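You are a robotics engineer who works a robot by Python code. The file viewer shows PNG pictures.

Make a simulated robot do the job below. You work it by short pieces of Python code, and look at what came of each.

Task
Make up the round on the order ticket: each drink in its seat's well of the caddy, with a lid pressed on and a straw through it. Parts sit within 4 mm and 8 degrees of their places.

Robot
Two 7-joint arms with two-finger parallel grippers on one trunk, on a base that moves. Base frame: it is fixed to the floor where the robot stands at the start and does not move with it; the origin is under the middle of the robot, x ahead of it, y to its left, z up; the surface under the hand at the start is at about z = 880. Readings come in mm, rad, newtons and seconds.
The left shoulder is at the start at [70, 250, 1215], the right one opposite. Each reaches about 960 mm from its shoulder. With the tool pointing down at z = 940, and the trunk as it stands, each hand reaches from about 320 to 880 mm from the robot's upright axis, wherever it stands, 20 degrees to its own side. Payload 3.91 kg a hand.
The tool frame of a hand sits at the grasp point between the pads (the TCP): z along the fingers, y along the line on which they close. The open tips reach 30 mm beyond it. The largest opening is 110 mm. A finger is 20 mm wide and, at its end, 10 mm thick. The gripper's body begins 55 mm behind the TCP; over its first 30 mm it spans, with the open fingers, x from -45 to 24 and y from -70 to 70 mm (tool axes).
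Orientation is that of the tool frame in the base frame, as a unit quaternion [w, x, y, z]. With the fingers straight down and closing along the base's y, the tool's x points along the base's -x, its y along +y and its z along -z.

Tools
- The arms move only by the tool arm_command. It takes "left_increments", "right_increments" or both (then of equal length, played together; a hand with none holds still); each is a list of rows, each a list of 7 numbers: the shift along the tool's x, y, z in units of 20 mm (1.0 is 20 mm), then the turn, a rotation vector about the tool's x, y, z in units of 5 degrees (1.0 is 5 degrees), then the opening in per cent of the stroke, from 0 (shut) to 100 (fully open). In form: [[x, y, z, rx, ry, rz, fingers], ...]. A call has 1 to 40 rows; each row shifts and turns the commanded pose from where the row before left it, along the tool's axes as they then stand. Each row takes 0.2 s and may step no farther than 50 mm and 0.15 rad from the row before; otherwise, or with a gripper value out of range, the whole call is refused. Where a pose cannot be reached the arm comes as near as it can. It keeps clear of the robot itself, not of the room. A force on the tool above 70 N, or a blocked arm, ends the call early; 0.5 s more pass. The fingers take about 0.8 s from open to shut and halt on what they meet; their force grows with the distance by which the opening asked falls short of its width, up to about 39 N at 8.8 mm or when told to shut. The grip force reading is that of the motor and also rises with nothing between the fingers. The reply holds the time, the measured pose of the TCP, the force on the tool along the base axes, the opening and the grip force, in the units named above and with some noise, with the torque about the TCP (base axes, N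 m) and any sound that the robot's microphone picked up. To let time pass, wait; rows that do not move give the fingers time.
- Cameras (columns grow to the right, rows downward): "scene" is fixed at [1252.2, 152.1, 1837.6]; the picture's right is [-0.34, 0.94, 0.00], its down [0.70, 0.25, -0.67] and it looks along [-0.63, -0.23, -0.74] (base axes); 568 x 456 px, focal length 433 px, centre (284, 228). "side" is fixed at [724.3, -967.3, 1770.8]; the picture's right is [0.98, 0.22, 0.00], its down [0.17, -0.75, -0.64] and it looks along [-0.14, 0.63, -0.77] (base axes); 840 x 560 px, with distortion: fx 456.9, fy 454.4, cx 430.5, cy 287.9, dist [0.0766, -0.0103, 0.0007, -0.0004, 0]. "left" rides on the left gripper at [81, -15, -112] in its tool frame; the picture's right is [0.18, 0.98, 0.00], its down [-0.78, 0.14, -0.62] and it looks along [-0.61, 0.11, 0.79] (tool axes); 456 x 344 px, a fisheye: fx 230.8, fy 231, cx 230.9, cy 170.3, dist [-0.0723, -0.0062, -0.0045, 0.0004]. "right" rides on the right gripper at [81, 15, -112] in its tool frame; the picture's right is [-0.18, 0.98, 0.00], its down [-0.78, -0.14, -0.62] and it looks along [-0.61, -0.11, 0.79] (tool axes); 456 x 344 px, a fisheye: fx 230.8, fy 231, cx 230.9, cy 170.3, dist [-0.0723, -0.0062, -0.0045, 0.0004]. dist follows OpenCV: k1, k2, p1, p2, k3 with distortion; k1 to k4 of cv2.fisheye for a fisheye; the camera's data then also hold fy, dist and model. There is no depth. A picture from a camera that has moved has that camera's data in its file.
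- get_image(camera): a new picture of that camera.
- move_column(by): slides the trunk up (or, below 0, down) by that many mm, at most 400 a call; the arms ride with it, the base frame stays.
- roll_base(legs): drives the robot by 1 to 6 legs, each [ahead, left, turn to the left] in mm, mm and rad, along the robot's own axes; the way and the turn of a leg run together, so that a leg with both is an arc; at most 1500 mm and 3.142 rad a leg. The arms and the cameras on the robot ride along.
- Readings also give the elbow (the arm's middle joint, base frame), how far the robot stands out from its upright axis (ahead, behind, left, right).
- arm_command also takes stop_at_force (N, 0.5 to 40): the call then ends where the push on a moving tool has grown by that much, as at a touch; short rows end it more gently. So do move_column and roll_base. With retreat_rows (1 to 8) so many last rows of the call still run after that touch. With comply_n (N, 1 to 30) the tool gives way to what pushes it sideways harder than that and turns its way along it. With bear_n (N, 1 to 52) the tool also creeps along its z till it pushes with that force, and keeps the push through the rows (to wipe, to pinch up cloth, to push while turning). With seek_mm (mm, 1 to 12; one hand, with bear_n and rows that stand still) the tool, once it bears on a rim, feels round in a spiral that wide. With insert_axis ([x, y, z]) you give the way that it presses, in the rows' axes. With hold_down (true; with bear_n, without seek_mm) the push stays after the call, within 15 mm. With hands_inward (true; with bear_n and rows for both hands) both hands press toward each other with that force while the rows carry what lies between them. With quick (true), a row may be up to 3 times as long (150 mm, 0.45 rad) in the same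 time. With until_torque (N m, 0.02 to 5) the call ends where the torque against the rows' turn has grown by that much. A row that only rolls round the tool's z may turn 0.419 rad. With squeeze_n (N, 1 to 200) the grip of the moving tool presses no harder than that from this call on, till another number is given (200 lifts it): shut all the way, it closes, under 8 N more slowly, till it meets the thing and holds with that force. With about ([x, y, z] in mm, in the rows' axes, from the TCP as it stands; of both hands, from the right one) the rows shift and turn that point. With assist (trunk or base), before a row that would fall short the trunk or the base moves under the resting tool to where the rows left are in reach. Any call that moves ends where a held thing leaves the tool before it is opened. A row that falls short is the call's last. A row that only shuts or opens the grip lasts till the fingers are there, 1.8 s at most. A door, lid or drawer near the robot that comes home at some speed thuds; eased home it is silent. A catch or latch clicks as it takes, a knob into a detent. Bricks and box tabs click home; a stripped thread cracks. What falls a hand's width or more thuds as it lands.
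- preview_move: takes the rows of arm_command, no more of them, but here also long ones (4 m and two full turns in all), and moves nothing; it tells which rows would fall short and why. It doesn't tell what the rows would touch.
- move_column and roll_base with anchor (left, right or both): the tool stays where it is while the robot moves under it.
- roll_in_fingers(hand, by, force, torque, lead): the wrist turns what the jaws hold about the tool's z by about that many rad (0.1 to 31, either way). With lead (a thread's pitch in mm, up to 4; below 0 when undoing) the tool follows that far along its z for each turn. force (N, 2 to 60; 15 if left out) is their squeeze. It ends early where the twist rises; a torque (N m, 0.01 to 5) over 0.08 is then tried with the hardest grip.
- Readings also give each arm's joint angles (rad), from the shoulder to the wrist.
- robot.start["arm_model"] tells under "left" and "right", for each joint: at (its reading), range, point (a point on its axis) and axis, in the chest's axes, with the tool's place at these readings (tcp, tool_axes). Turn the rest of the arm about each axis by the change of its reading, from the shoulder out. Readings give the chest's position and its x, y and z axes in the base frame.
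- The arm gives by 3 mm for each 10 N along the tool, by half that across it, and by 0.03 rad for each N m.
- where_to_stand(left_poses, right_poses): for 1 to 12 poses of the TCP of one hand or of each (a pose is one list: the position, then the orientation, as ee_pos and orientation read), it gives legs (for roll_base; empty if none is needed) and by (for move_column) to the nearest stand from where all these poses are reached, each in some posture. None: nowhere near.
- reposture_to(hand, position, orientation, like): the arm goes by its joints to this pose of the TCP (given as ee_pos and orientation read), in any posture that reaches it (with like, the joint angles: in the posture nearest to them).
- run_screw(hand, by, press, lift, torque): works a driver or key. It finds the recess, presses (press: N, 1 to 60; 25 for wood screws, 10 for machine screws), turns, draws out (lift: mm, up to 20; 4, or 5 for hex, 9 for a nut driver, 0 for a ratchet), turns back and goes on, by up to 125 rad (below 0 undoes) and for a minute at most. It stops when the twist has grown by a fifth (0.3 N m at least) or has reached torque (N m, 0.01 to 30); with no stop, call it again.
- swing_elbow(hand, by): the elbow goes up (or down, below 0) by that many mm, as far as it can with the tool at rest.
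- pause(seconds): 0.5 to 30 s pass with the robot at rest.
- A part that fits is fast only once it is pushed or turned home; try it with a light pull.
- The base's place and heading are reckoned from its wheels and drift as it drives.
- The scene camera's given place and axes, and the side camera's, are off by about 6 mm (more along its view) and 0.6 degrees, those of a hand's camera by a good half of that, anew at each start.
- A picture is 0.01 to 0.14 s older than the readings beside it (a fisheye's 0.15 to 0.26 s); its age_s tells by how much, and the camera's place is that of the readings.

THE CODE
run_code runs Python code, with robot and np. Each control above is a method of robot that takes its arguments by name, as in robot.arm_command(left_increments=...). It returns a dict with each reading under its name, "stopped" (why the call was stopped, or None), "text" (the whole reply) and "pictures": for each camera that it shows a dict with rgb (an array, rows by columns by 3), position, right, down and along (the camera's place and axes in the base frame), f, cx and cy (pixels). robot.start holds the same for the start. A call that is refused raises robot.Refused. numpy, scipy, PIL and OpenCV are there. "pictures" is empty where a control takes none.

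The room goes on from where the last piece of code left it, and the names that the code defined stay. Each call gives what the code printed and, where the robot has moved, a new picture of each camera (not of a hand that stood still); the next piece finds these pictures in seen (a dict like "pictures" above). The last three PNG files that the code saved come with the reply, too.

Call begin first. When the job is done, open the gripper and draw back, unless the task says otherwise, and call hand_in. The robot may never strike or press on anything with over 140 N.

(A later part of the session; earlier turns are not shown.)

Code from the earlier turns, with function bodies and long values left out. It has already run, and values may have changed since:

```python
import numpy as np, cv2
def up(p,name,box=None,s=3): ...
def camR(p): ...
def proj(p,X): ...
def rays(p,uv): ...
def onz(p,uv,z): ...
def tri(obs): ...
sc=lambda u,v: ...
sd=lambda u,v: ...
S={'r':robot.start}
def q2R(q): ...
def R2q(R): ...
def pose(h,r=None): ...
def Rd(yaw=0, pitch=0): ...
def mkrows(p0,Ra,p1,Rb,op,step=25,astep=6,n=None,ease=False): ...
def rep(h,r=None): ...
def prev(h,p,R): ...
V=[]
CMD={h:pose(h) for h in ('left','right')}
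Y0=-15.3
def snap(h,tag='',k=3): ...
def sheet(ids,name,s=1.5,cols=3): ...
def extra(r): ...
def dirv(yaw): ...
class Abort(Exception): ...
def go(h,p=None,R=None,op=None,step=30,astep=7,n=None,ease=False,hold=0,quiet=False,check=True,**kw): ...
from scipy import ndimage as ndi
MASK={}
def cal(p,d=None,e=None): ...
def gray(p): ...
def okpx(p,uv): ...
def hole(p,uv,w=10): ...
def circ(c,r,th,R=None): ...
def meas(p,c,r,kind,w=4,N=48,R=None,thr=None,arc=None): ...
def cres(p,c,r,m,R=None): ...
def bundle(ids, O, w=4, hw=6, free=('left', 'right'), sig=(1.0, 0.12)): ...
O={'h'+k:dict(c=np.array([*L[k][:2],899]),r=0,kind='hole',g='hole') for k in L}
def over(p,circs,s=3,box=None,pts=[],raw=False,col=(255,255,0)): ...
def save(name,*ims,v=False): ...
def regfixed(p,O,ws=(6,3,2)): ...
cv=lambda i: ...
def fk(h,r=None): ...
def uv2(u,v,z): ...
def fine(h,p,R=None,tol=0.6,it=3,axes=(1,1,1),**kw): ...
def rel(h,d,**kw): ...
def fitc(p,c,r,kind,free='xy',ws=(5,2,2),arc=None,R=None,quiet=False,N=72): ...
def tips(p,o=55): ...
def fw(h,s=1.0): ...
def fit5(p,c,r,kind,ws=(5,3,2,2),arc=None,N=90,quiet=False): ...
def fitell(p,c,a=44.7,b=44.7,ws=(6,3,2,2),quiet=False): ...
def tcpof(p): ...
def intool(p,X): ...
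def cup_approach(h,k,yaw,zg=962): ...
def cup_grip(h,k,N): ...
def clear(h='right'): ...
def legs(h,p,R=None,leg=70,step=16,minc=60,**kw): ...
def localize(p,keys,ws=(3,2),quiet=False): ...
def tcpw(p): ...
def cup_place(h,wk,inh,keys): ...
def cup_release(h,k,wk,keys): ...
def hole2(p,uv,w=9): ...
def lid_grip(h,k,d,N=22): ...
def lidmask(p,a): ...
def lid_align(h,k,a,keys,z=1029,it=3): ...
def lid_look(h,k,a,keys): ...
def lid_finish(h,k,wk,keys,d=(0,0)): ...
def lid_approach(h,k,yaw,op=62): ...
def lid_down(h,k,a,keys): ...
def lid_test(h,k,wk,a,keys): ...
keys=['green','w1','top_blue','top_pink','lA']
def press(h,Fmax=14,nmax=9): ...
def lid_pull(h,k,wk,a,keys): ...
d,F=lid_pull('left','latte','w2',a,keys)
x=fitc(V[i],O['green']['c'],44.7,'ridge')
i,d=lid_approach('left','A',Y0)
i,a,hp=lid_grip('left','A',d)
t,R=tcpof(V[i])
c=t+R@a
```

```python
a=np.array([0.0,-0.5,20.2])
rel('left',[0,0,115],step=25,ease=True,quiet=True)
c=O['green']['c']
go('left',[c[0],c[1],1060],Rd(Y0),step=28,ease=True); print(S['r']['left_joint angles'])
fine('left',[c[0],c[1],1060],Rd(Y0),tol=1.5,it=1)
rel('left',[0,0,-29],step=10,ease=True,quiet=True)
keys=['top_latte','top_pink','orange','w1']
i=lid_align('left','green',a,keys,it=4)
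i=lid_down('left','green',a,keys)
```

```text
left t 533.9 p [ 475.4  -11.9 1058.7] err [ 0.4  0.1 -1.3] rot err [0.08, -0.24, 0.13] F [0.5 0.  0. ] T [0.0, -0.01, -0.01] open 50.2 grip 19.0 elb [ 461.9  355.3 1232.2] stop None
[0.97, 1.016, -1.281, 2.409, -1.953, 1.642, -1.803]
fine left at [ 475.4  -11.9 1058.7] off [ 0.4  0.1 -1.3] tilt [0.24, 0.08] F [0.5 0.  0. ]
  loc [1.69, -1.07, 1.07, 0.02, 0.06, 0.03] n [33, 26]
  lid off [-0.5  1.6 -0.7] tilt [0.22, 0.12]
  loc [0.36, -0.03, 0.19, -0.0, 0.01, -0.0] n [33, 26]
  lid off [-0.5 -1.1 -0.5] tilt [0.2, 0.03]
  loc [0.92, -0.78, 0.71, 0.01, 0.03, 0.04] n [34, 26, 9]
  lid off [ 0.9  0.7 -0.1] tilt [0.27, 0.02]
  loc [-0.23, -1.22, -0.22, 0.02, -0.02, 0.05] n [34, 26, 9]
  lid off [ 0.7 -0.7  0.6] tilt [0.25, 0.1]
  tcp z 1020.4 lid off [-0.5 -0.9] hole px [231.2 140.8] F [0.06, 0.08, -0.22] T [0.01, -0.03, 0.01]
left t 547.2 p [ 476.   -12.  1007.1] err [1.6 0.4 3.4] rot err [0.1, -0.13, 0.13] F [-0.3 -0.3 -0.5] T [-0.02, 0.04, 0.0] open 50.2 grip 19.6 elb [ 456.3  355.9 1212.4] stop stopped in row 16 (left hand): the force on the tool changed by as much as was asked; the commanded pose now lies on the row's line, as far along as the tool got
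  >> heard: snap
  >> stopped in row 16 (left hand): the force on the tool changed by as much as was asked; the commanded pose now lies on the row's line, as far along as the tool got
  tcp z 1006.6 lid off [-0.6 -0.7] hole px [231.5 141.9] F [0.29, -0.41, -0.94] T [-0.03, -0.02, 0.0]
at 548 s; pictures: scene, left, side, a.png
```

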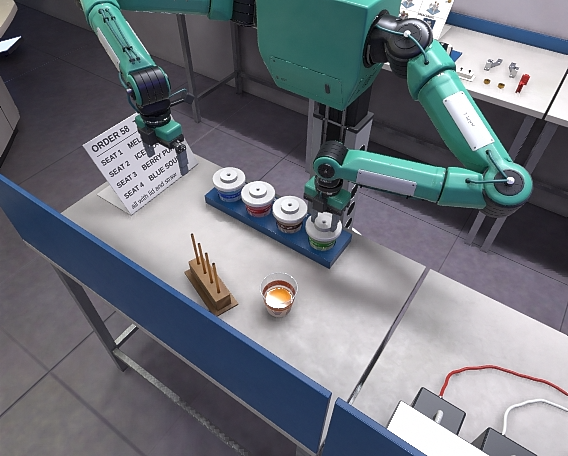

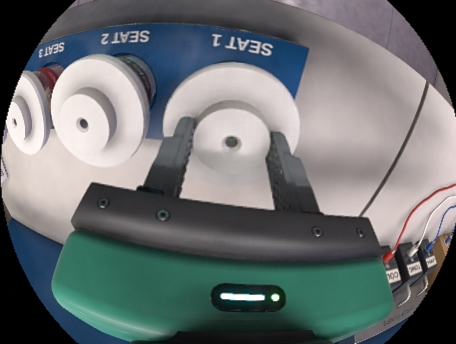

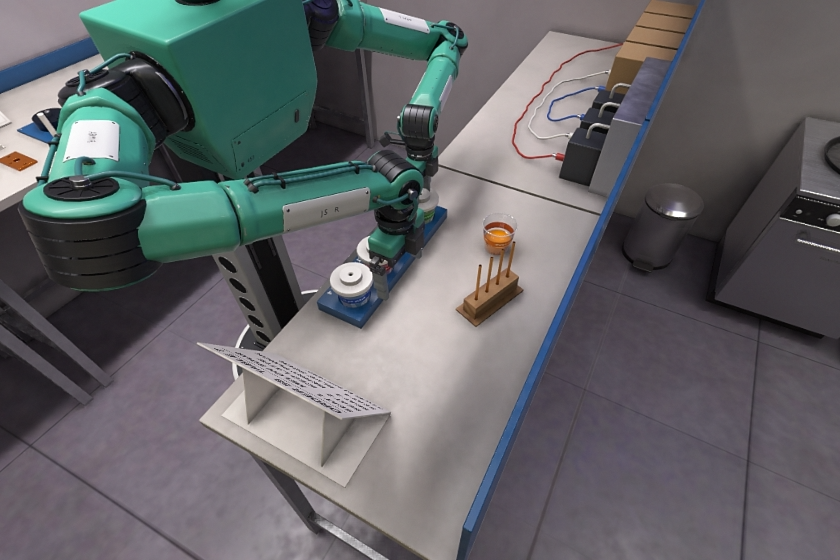

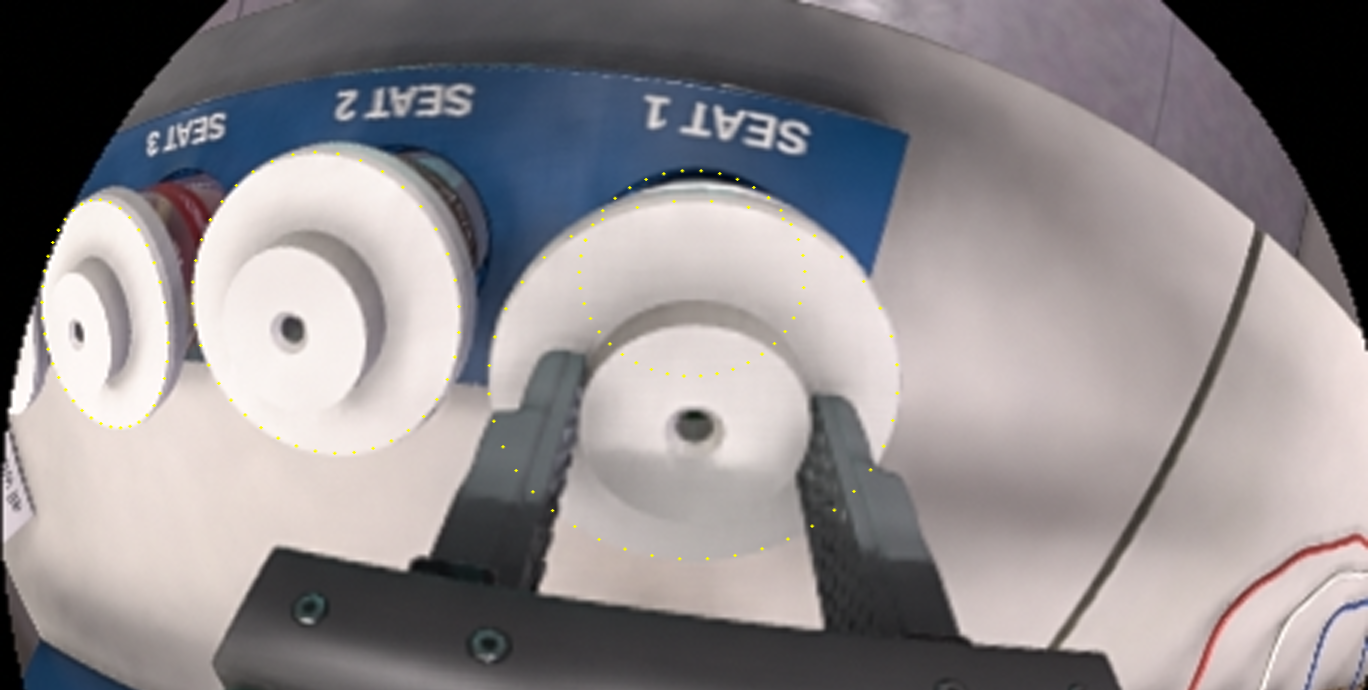

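```python
press('left')
d,F=lid_pull('left','green','w1',a,keys)
if F>-0.8: raise Abort('no load')
i=lid_finish('left','green','w1',keys,d*0.8)
rel('left',[0,0,60],quiet=True); go('left',[580,220,1180],Rd(0))
n0=len(V)
for p,y in [([640,-330,1120],Y0),([660,-240,1120],Y0),([660,-200,1120],-60),([680,-310,1120],40)]:
    go('right',p,Rd(y),quiet=True); localize(V[snap('right')],['orange','top_blue','top_pink','top_latte','top_green'])
ST=np.array([[677.4,-289.7,1045.2],[698.8,-260.1,1045.2],[718.9,-230.3,1045.2],[740,-201.3,1045.2]])
SB=np.array([[679.3,-290,930],[700.2,-260.6,930],[721,-231.3,930],[741.9,-201.9,930]])
ims=[over(V[j],[],3,(100,0,400,200),pts=list(ST)+list(SB)) for j in range(n0,n0+4)]
save('a.png',np.hstack(ims[:2]),np.hstack(ims[2:]),v=True); print(n0)
```

```text
z [ 474.4  -12.3 1008.7] F [-0.4  0.5  2.3] []
  z [ 474.3  -12.1 1008.6] F [ 0.4 -0.4  5. ] []
  z [ 474.3  -12.1 1008.6] F [ 0.1 -0.3  7.1] []
  z [ 474.2  -12.4 1008.6] F [-0.3  1.1 10.6] []
  z [ 474.3  -12.3 1008.6] F [ 0.2  0.6 12.8] []
left t 556.0 p [ 474.5  -12.6 1016.5] err [-1.5 -0.6  0.4] rot err [-0.02, -0.11, -0.0] F [ 0.1  0.3 -2.2] T [0.02, -0.04, 0.02] open 50.2 grip 19.1 elb [ 455.   357.6 1215. ] stop None
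  tcp z 1015.5 lid off [-1.2 -0.1] hole px [231.5 141.9] F [0.04, -0.39, -1.33] T [-0.03, -0.01, 0.0]
hanging load [0.06, -0.08, -1.29]
to centre [ 0.7 -0.9]
left t 563.3 p [ 475.6  -13.6 1007.8] err [-0.9 -0.9  3.7] rot err [-0.13, -0.1, -0.0] F [-0.2 -0.3 -0.8] T [0.0, -0.03, 0.01] open 50.2 grip 19.7 elb [ 456.2  355.3 1208.8] stop stopped in row 11 (left hand): the force on the tool changed by as much as was asked; the commanded pose now lies on the row's line, as far along as the tool got
  >> stopped in row 11 (left hand): the force on the tool changed by as much as was asked; the commanded pose now lies on the row's line, as far along as the tool got
[0.29, -1.57, 2.37]
  loc [0.92, -1.15, 0.53, 0.02, 0.03, 0.04] n [37, 33]
  fit [474.  -13.3 978.6  48.1] n 70 res 0.17
  hole [475.  -13.3 986.8] off well [ 0.6 -0.3]
left t 572.1 p [ 578.4  220.2 1179.8] err [-1.6  0.2 -0.2] rot err [0.0, 0.34, 0.11] F [ 0.4 -0.2  0.1] T [0.01, 0.01, -0.02] open 110.0 grip 0.1 elb [ 305.   474.7 1361.4] stop None
  loc [0.45, 0.64, -0.06, -0.02, 0.01, 0.03] n [34]
  loc [-0.6, 0.37, 0.48, -0.02, -0.03, -0.0] n [48]
  loc [1.57, 0.33, 0.63, -0.01, 0.08, 0.05] n [22, 48, 42, 15]
  loc [-0.35, -0.14, 0.15, -0.0, -0.02, -0.02] n [10, 17, 23]
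102
at 585 s; pictures: scene, right, left, side, a.png
```

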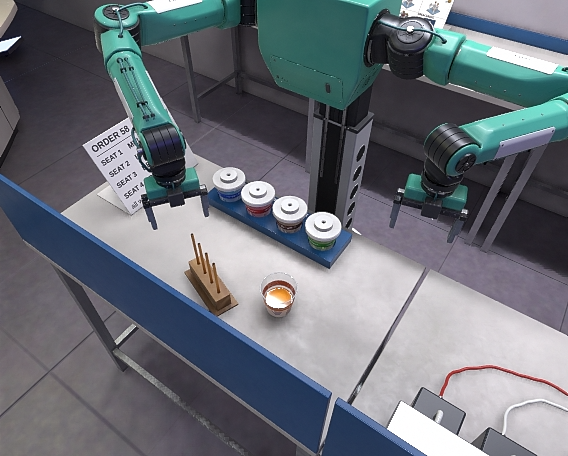

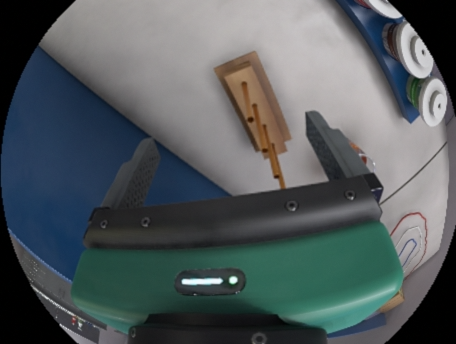

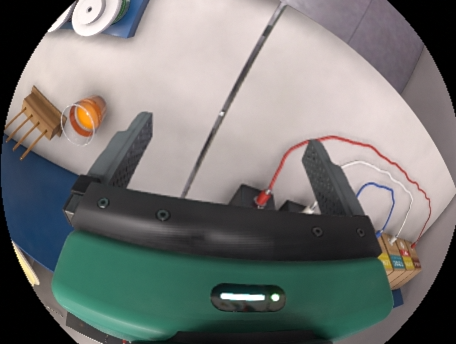

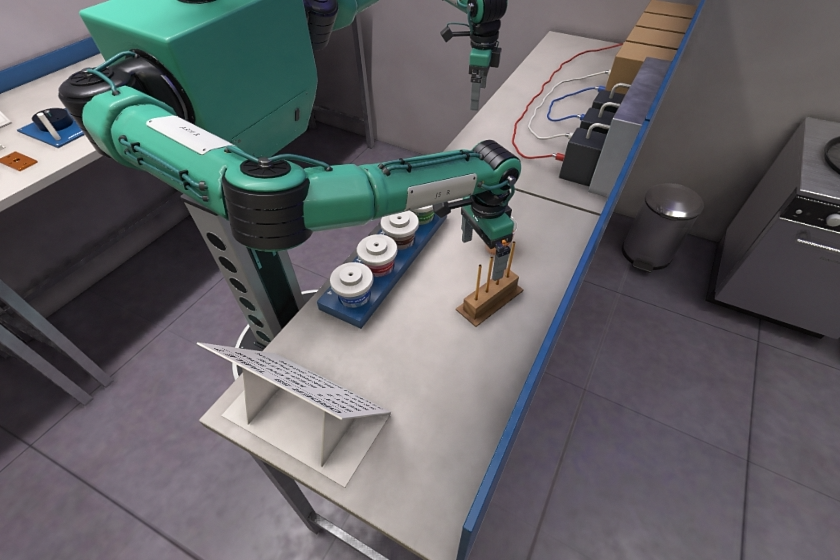

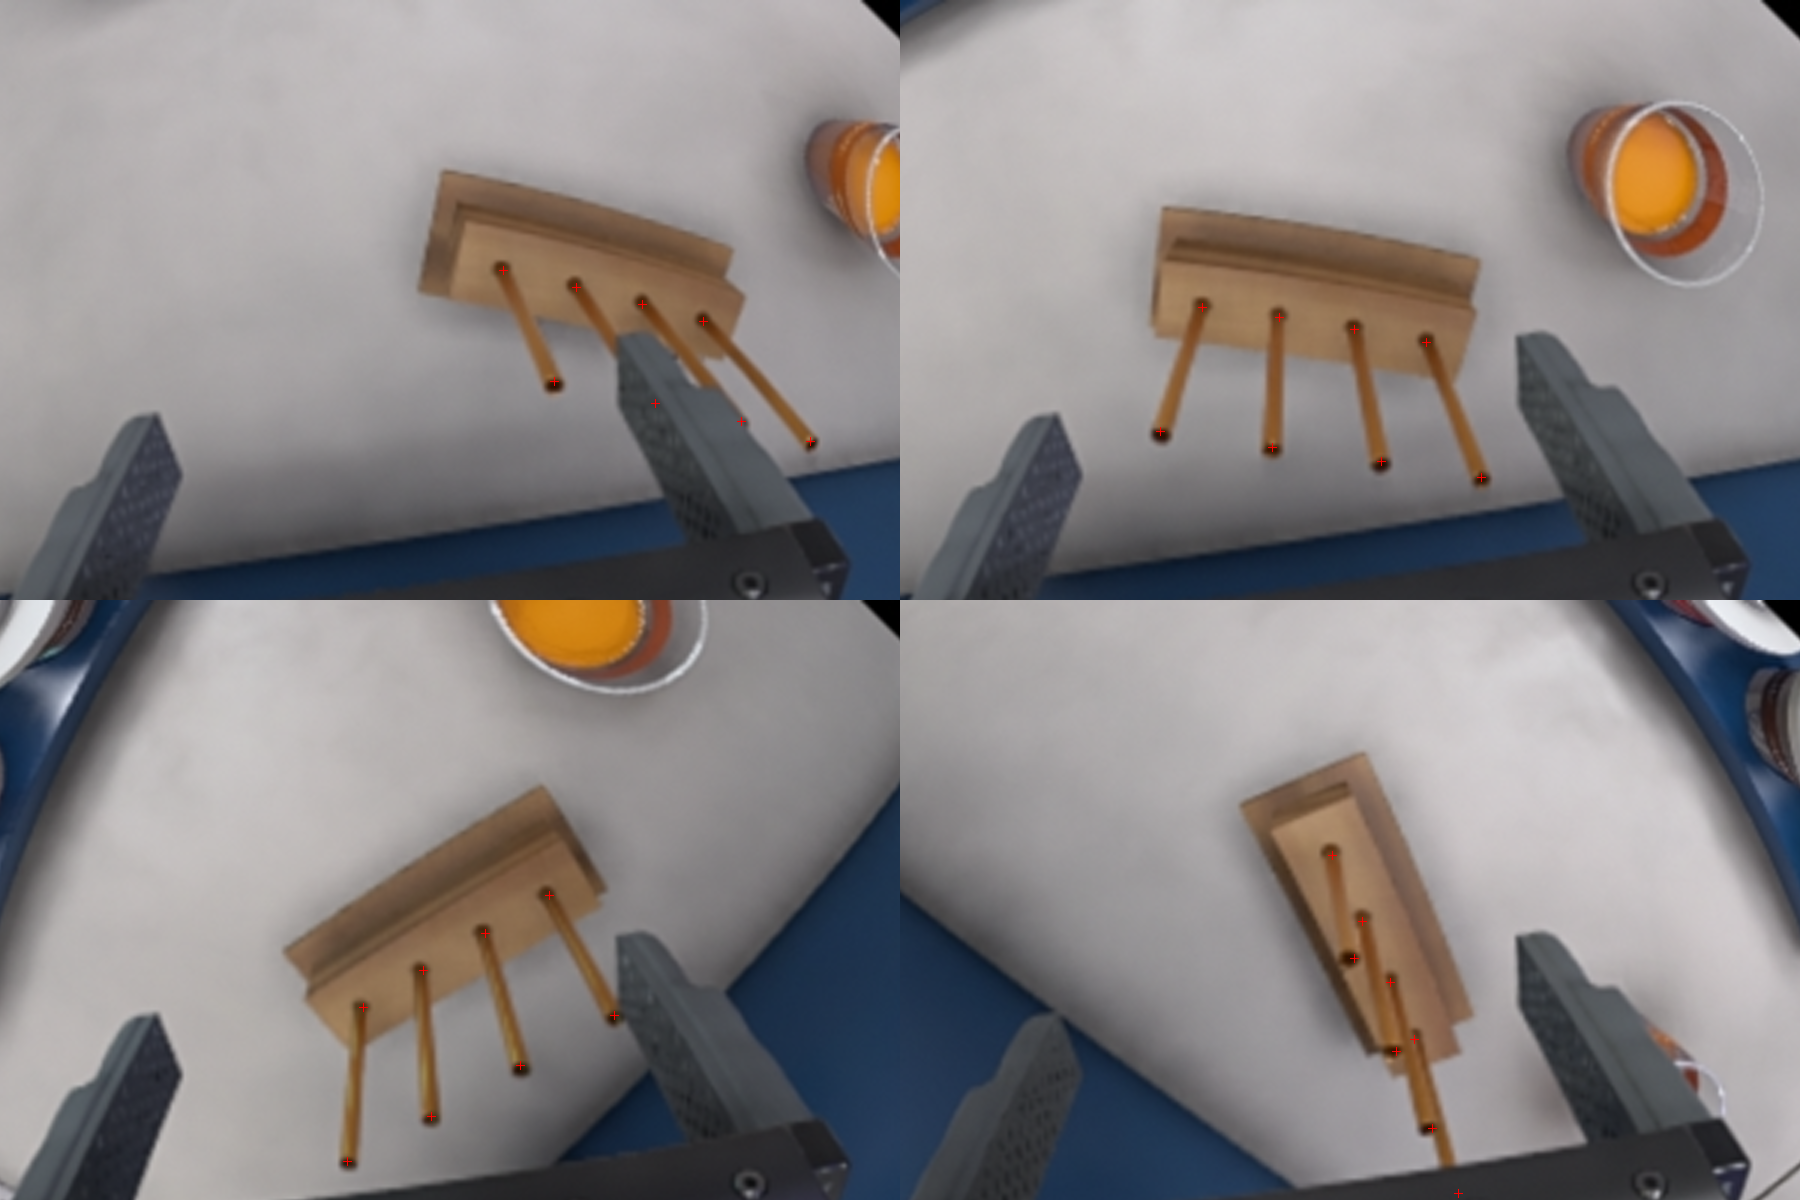

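```python
def darktop(p,uv,w=5):
    g=ndi.gaussian_filter(p['rgb'][...,0].astype(np.float32),0.7); u,v=np.round(uv).astype(int); s=g[v-w:v+w+1,u-w:u+w+1]
    t=np.clip(s.min()+0.5*(np.percentile(s,45)-s.min())-s,0,None); yy,xx=np.mgrid[-w:w+1,-w:w+1]
    return np.array([u+(t*xx).sum()/t.sum(),v+(t*yy).sum()/t.sum()])
for k in range(4):
    obs=[(cv(j),darktop(V[j],proj(cv(j),ST[k])[0])) for j in range(102,106) if okpx(V[j],proj(cv(j),ST[k]))[0] and not (j==102 and k==2)]
    X,e=tri(obs); print(k,X,np.round(e,1),[onz(q,uv,1045)[:2] for q,uv in obs])
    ST[k,:2]=np.mean([onz(q,uv,1045)[:2] for q,uv in obs],0)
YS=54.7
def straw_approach(h,k,zg=1036):
    c=ST[k]; R=Rd(YS)
    go(h,[c[0],c[1],1095],R,op=40,quiet=True); fine(h,[c[0],c[1],1095],R,tol=1.0,it=2)
    i=snap(h); p=V[i]; X=onz(cal(p),darktop(p,proj(cal(p),c)[0],6),1045); d=X[:2]-tcpof(p)[0][:2]; print('  top',X,'offset',d)
    if np.linalg.norm(X[:2]-c[:2])>4: raise Abort('straw not where expected')
    r=rel(h,[d[0],d[1],zg-tcpof(p)[0][2]],step=10,stop_at_force=3)
    if r['stopped']: raise Abort('touched')
    i=snap(h); p=V[i]; X=onz(cal(p),darktop(p,proj(cal(p),c)[0],10),1045); d=X[:2]-tcpof(p)[0][:2]; print('  top',X,'in tool',intool(p,X))
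    save('a.png',over(p,[(X,3.3),(SB[k],3.3)],5,(150,40,310,220),pts=tips(p,22)))
    return i,d
i,d=straw_approach('right',0)
```

```text
0 [ 678.5 -290.5 1045.3] [0.4 0.2 0.6 0.4] [array([ 679. , -290.2]), array([ 678.8, -290.5]), array([ 678. , -290.7]), array([ 678.8, -290.8])]
1 [ 699.5 -261.1 1045.1] [0.6 0.5 0.3] [array([ 700.1, -260.7]), array([ 699.2, -261.5]), array([ 699.5, -261.4])]
2 [ 720.  -231.4 1045.4] [0.6 0.4 0.3] [array([ 720.8, -231. ]), array([ 719.9, -231.9]), array([ 720. , -231.6])]
3 [ 743.  -200.6 1043.4] [0.6 1.  0.5] [array([ 742.1, -200.9]), array([ 741.2, -201.5]), array([ 742.1, -199.5])]
fine right at [ 678.6 -290.7 1094.5] off [-0.1 -0.2 -0.5] tilt [-0.21, 0.15] F [ 0.4  0.5 -0.5]
  top [ 679.6 -289.6 1045. ] offset [0.7 0.1]
right t 591.3 p [ 679.5 -292.2 1035.8] err [ 0.1 -1.8 -1.4] rot err [-0.26, 0.25, 0.07] F [ 0.7 -1.2 -0.2] T [0.0, 0.0, 0.0] open 43.3 grip 0.1 elb [ 429.  -544.2 1338. ] stop None
  top [ 680.  -290.9 1045. ] in tool [ 0.4  0.5 -8.6]
at 592 s; pictures: scene, right, side, a.png
```

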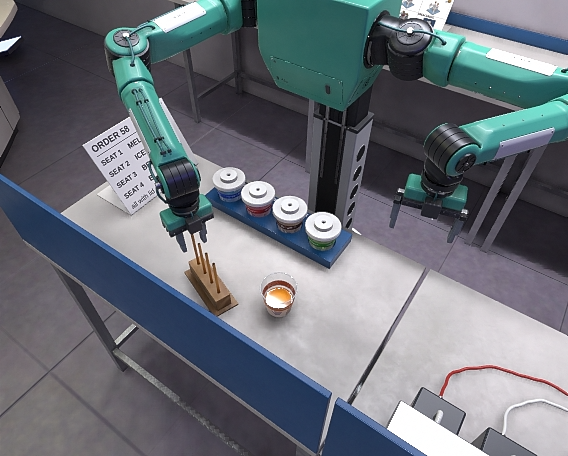

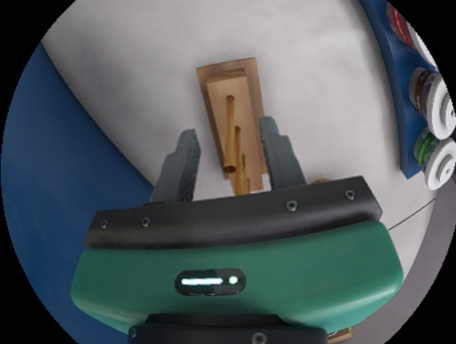

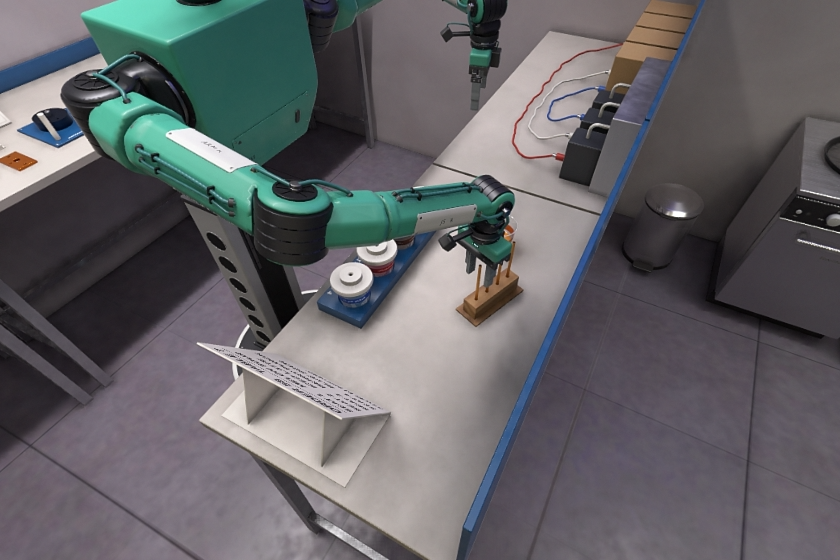

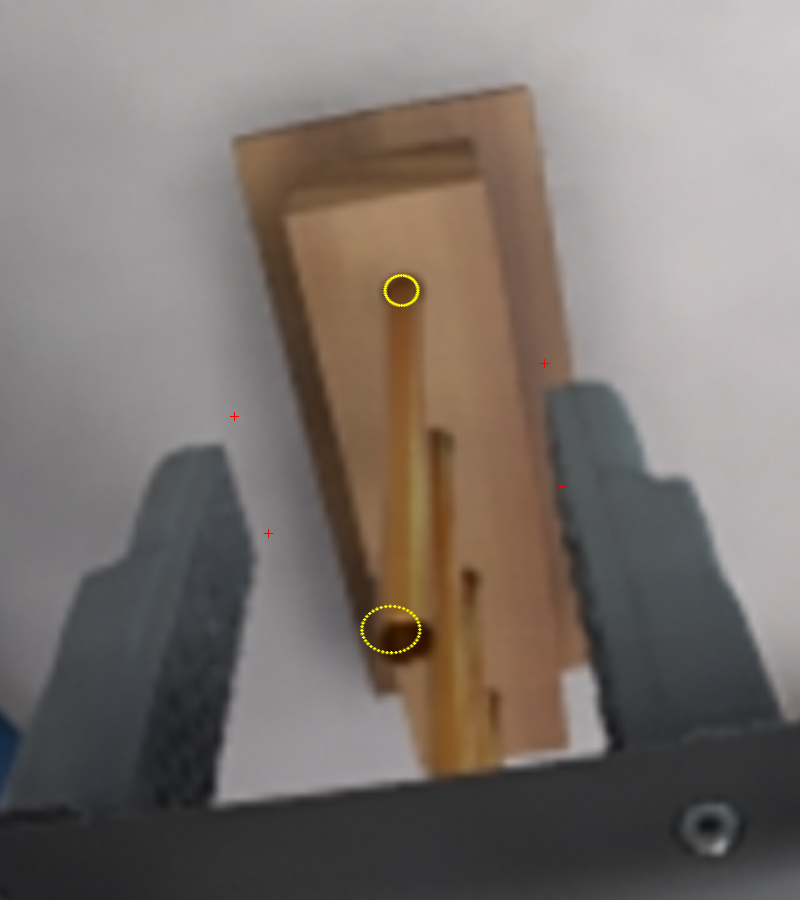

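```python
p=V[i]; X=onz(cal(p),np.array([150+406/5-.4,40+641/5-.4]),1045); print(X,intool(p,X)); d=X[:2]-tcpof(p)[0][:2]
rel('right',[d[0],d[1],0],n=1,hold=1,op=14,quiet=True)
i=snap('right'); im1=over(V[i],[],6,(190,70,270,200),pts=[tcpof(V[i])[0]+[0,0,9],SB[0]])
go('right',op=3,n=1,hold=4,squeeze_n=10)
i=snap('right'); rep('right'); im2=over(V[i],[],6,(190,70,270,200),pts=[tcpof(V[i])[0]+[0,0,9],SB[0]])
save('a.png',im1,im2)
```

```text
[ 680.  -288.5 1045. ] [-1.5  1.9 -8.6]
right t 595.9 p [ 677.5 -288.2 1037.5] err [-1.3 -0.2  0.3] rot err [-0.15, 0.05, 0.07] F [ 1.1 -0.1  1.4] T [-0.01, -0.04, 0.01] open 6.2 grip 15.3 elb [ 427.6 -541.9 1340.6] stop None
right t 597.0 p [ 677.5 -288.2 1037.5] err [-1.3 -0.2  0.3] rot err [-0.15, 0.05, 0.07] F [ 0.7 -0.5  0.3] T [-0.05, -0.07, -0.05] open 5.9 grip 16.1 elb [ 427.6 -541.9 1340.6] stop None
at 597 s; pictures: scene, right, side, a.png
```

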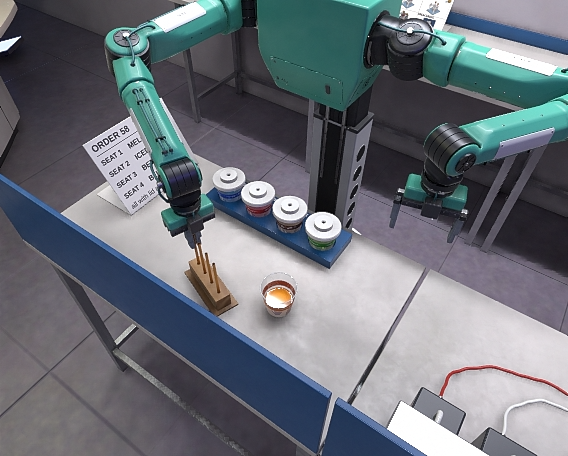

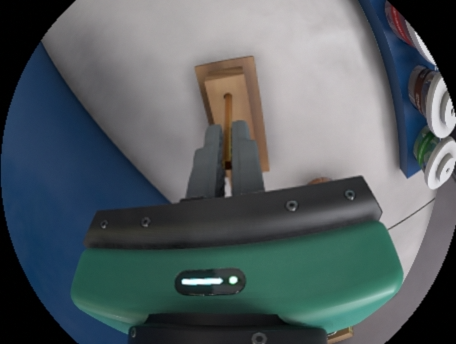

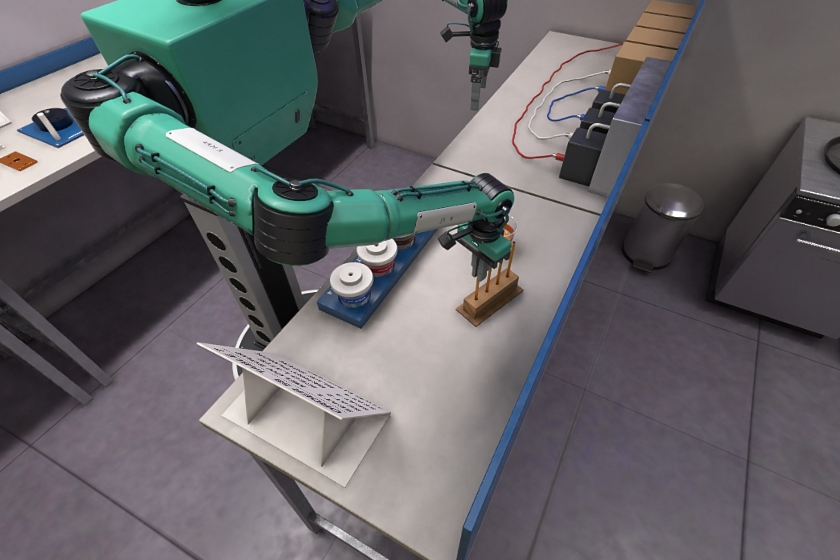

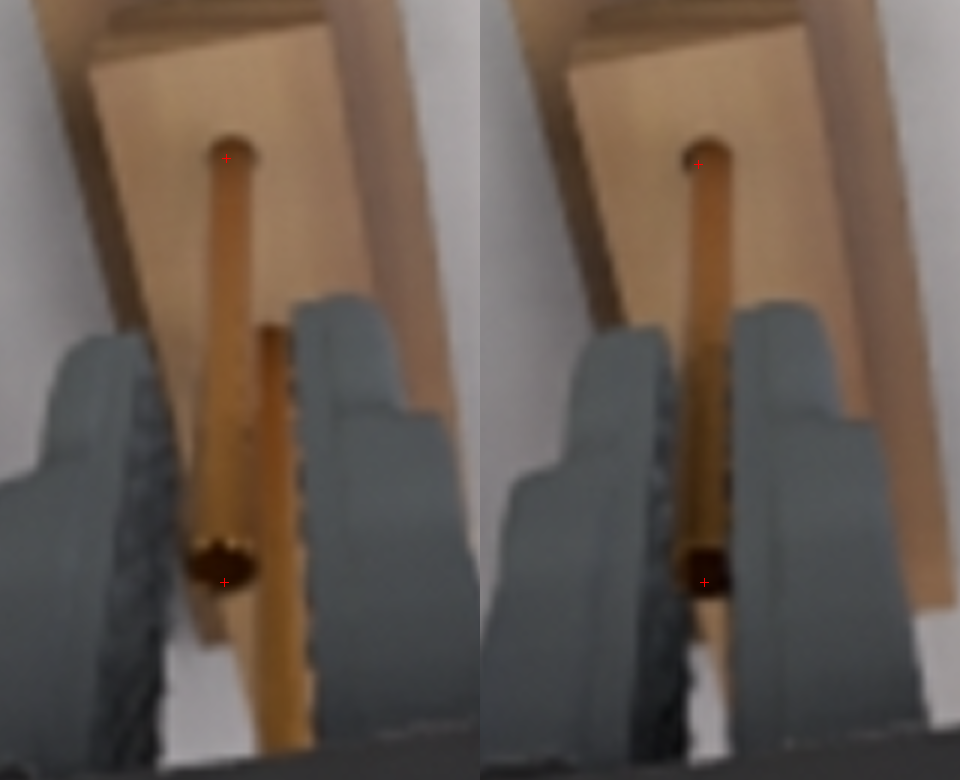

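```python
r=rel('right',[0,0,65],step=5,stop_at_force=3)
if r['stopped']: raise Abort('stuck')
go('right',[640,-330,1190],step=25,ease=True)
i=snap('right'); p=V[i]; localize(p,['top_blue','top_pink','top_latte','top_green','orange']); t,R=tcpw(p)
def fixed(cam):
    q=dict(robot.get_image(camera=cam)['pictures'][cam],cam=cam); return q
def zoomat(p,X,half=25,s=10,pts=None):
    u=proj(cal(p,e=p.get('e')),X)[0].round().astype(int); box=(u[0]-half,u[1]-half,u[0]+half,u[1]+half); print('box',box)
    return over(p,[],s,box,pts=[X] if pts is None else pts)
tip=t+R@np.array([0,0,152]); PSn=fixed('side'); PCn=fixed('scene')
save('a.png',zoomat(p,tip),zoomat(PSn,tip),zoomat(PCn,tip))
```

```text
right t 600.2 p [ 678.5 -286.  1101.4] err [-0.3  2.  -0.8] rot err [-0.21, 0.15, 0.07] F [-0.3 -0.1  0.4] T [-0.01, 0.0, -0.01] open 5.9 grip 16.1 elb [ 423.7 -544.1 1377.1] stop None
right t 602.0 p [ 639.6 -330.3 1190. ] err [-0.4 -0.3  0. ] rot err [-0.15, 0.05, 0.07] F [0.4 0.3 0.2] T [0.05, 0.03, -0.01] open 5.9 grip 15.9 elb [ 388.6 -606.3 1426.3] stop None
  loc [-0.48, -0.6, 0.55, 0.01, -0.04, -0.04] n [12, 47, 48]
box (np.int64(204), np.int64(60), np.int64(254), np.int64(110))
box (np.int64(434), np.int64(253), np.int64(484), np.int64(303))
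box (np.int64(160), np.int64(196), np.int64(210), np.int64(246))
at 603 s; pictures: scene, right, side, a.png
```

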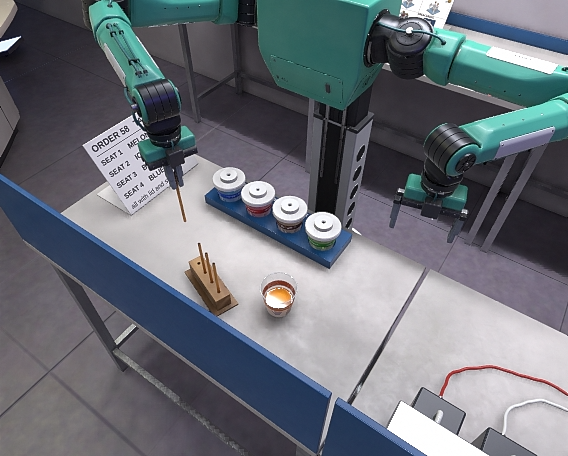

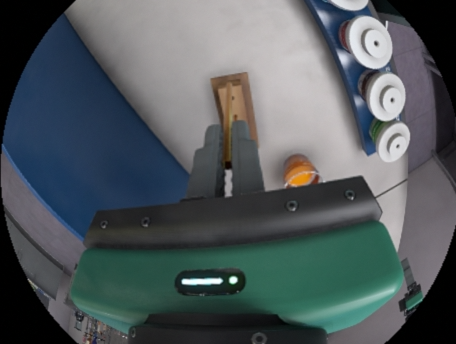

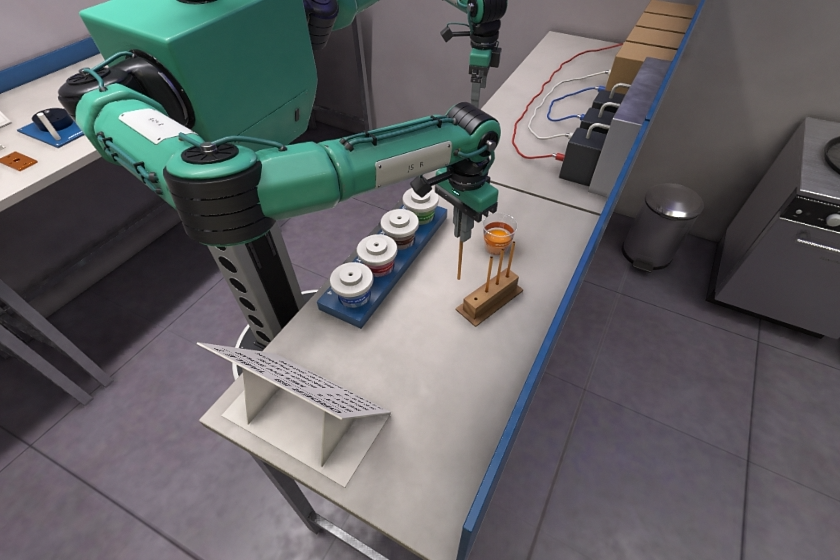

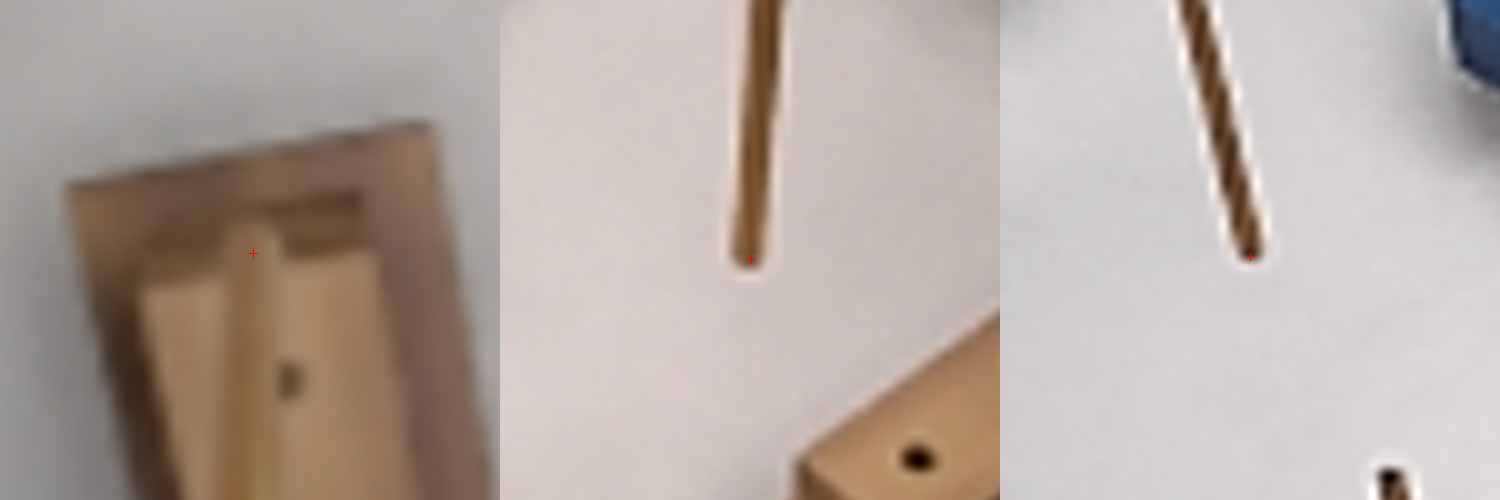

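```python
LEN=151.5
def strawtip(p):
    # tip of the held straw, from its colour over the white lid; returns tool coordinates
    t,R=tcpof(p); q=cal(p); u0=proj(q,t+R@np.array([0,0,LEN]))[0]
    f=p['rgb'].astype(np.float32); sat=(f[...,0]-f[...,2])/(f[...,0]+f[...,2]+1)
    u,v=u0.round().astype(int); rows=np.arange(v+4,v+13); cs=[]; pk=[]
    for y in rows:
        s=np.clip(sat[y,u-9:u+10]-0.06,0,None); cs.append(u-9+(s*np.arange(19)).sum()/s.sum()); pk.append(sat[y,u-9:u+10].max())
    k=np.polyfit(rows,cs,1); ys=np.arange(v+8,v-10,-0.1); pr=ndi.map_coordinates(sat,[ys,np.polyval(k,ys)],order=1)
    ye=ys[np.argmax(pr<0.45*np.median(pk))]; uv=np.array([np.polyval(k,ye+2.4),ye+2.4])
    dr=R.T@rays(q,uv)[0]; o=R.T@(q['position']-t); X=o+dr*(LEN-o[2])/dr[2]
    return X,uv
def strawmask(p):
    t,R=tcpof(p); q=cal(p); m=MASK[p['cam']].astype(np.uint8).copy()
    for F in ([t+R@np.array([x,y,z]) for x in(-13,13) for y in(-23,23) for z in(-60,31)],[t+R@np.array([x,y,z]) for x in(-8,8) for y in(-8,8) for z in(0,LEN+2)]):
        cv2.fillPoly(m,[cv2.convexHull(np.round(proj(q,F)).astype(np.int32))],0)
    p['mask']=m>0
def straw_align(h,k,yaw):
    o=O['top_'+k]; c=o['c']; Rr=Rd(yaw); z=988.6+LEN+10
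    pt=np.array([c[0],c[1],z])+dirv(yaw)*14
    go(h,[pt[0],pt[1],CMD[h][0][2]],Rr,step=28,ease=True,quiet=True); go(h,pt,step=15,ease=True,quiet=True)
    i=snap(h); p=V[i]; strawmask(p); localize(p,['top_'+k],quiet=True); tipT,uv=strawtip(p); q=cal(p,e=p.get('e'))
    uh=hole2(p,proj(q,c+[0,0,10.2])[0],4); Hh=onz(q,uh,986.8); print('tip in tool',tipT,'hole',Hh,'map',c)
    ims=[zoomat(p,Hh,30,8,pts=[Hh,tcpw(p)[0]+tcpw(p)[1]@tipT])]
    if np.linalg.norm(Hh[:2]-c[:2])>3 or np.linalg.norm(tipT[:2])>8: save('a.png',*ims); raise Abort('check')
    for n_ in range(5):
        t,R=tcpw(p); tp=t+R@tipT; d=np.array([*(Hh[:2]-tp[:2]),988.6+5-tp[2]]); print('  tip off',-d)
        if np.linalg.norm(d[:2])<0.8 and abs(d[2])<2.5: break
        rel(h,d*(1 if n_==0 else 0.8),step=8,hold=1,quiet=True)
        i=snap(h); p=V[i]; strawmask(p); localize(p,['top_'+k],quiet=True)
    ims.append(zoomat(p,Hh,30,8,pts=[Hh,tcpw(p)[0]+tcpw(p)[1]@tipT]))
    ims.append(zoomat(fixed('side'),Hh,15,16)); ims.append(zoomat(fixed('scene'),Hh,15,16)); save('a.png',*ims)
    return tipT,Hh
tipT,Hh=straw_align('right','blue',YS); print(clear())
```

```text
tip in tool [ -0.5  -0.4 151.5] hole [ 390.9 -332.4  986.8] map [ 390.9 -332.6  976.6]
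box (np.int64(199), np.int64(43), np.int64(259), np.int64(103))
  tip off [9.7 9.2 3.7]
  tip off [-1.3  0.   1.1]
  tip off [ 0.4  1.3 -1.1]
  tip off [ 0.1  0.1 -0.2]
box (np.int64(199), np.int64(54), np.int64(259), np.int64(114))
box (np.int64(335), np.int64(259), np.int64(365), np.int64(289))
box (np.int64(213), np.int64(160), np.int64(243), np.int64(190))
[244.4 252.  263.4]
at 614 s; pictures: scene, right, side, a.png
```

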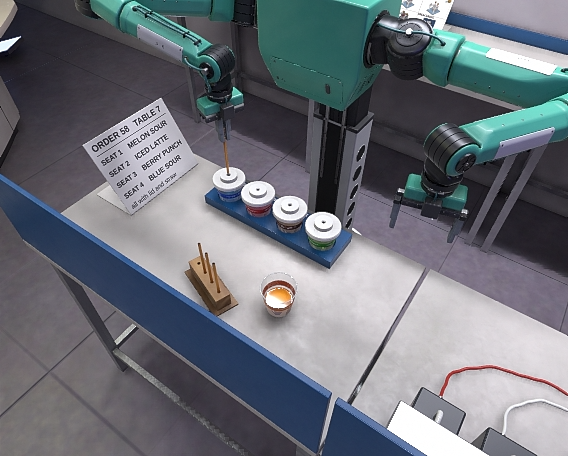

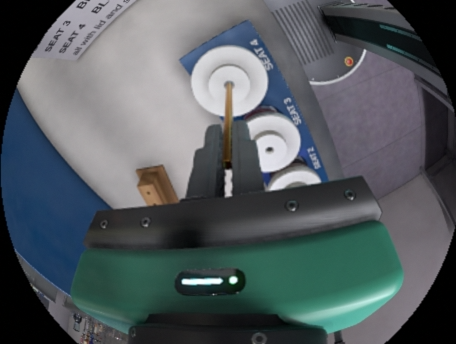

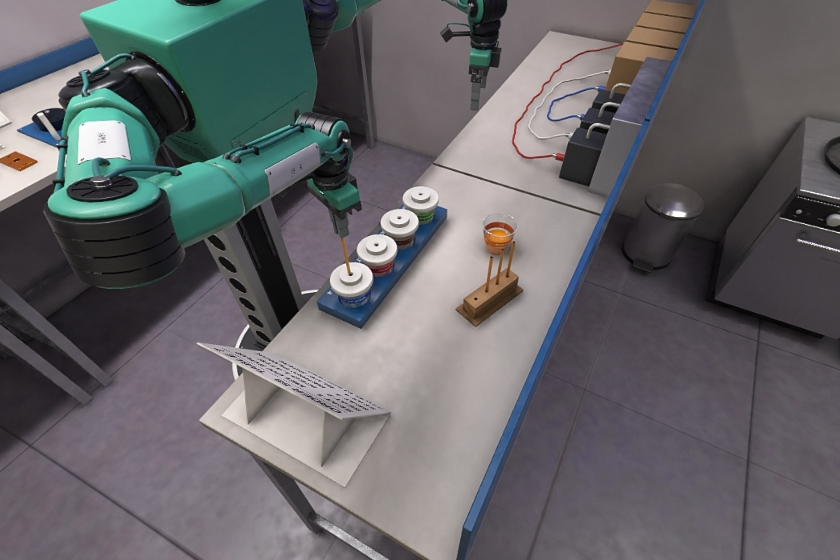

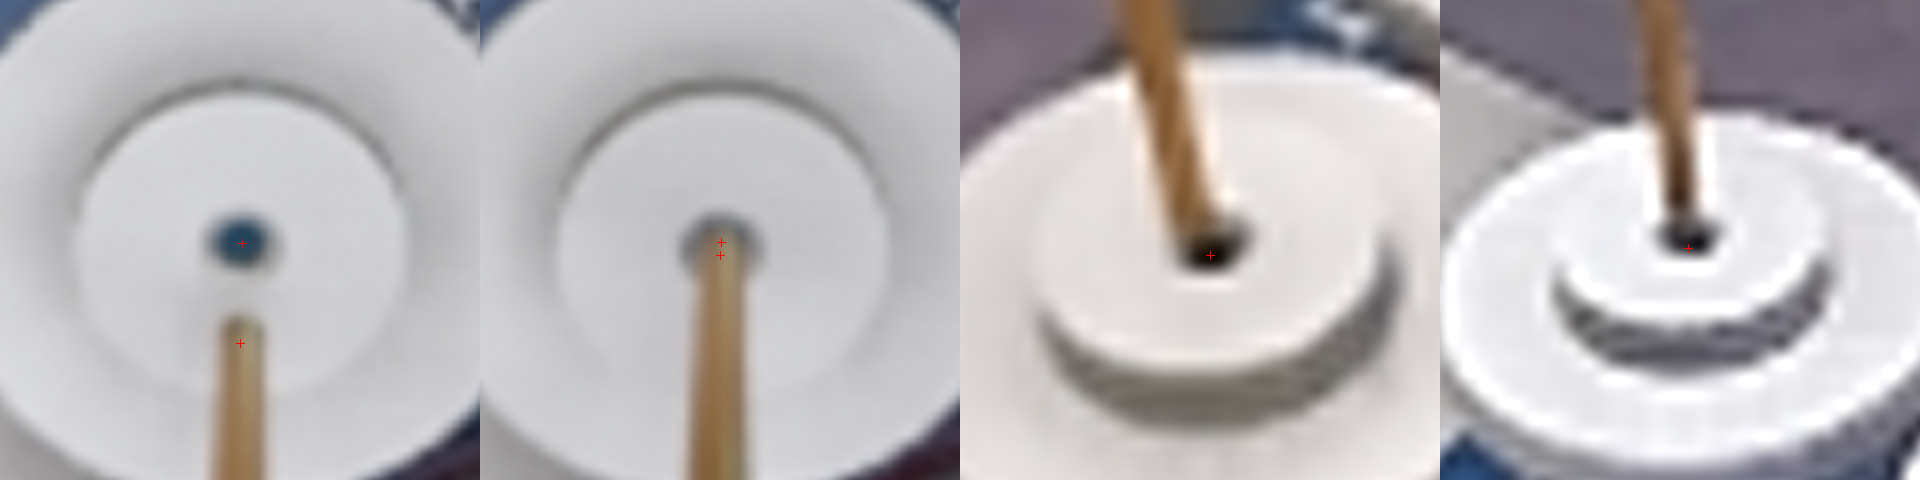

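```python
def tipz(h): t,R=pose(h); return (t+R@tipT)
r=rel('right',[0,0,-30],step=1.5,stop_at_force=3); print(tipz('right'))
i=snap('right'); print(S['r']['right_mean force'],S['r']['right_torque'])
save('a.png',zoomat(V[i],Hh,50,5),zoomat(fixed('side'),Hh,25,10),zoomat(fixed('scene'),Hh,25,10))
```

```text
right t 615.7 p [ 390.  -334.6 1140.8] err [-0.  -3.2 24.4] rot err [-0.05, 0.1, 0.07] F [-0.7  0.9  1.1] T [0.09, -0.01, -0.01] open 5.9 grip 16.0 elb [ 322.5 -687.8 1417.2] stop stopped in row 7 (right hand): the force on the tool changed by as much as was asked; the commanded pose now lies on the row's line, as far along as the tool got
  >> stopped in row 7 (right hand): the force on the tool changed by as much as was asked; the commanded pose now lies on the row's line, as far along as the tool got
[ 390.3 -334.6  989.3]
[0.45, 0.16, 0.33] [0.07, -0.05, -0.02]
box (np.int64(178), np.int64(35), np.int64(278), np.int64(135))
box (np.int64(325), np.int64(249), np.int64(375), np.int64(299))
box (np.int64(203), np.int64(150), np.int64(253), np.int64(200))
at 617 s; pictures: scene, right, side, a.png
```

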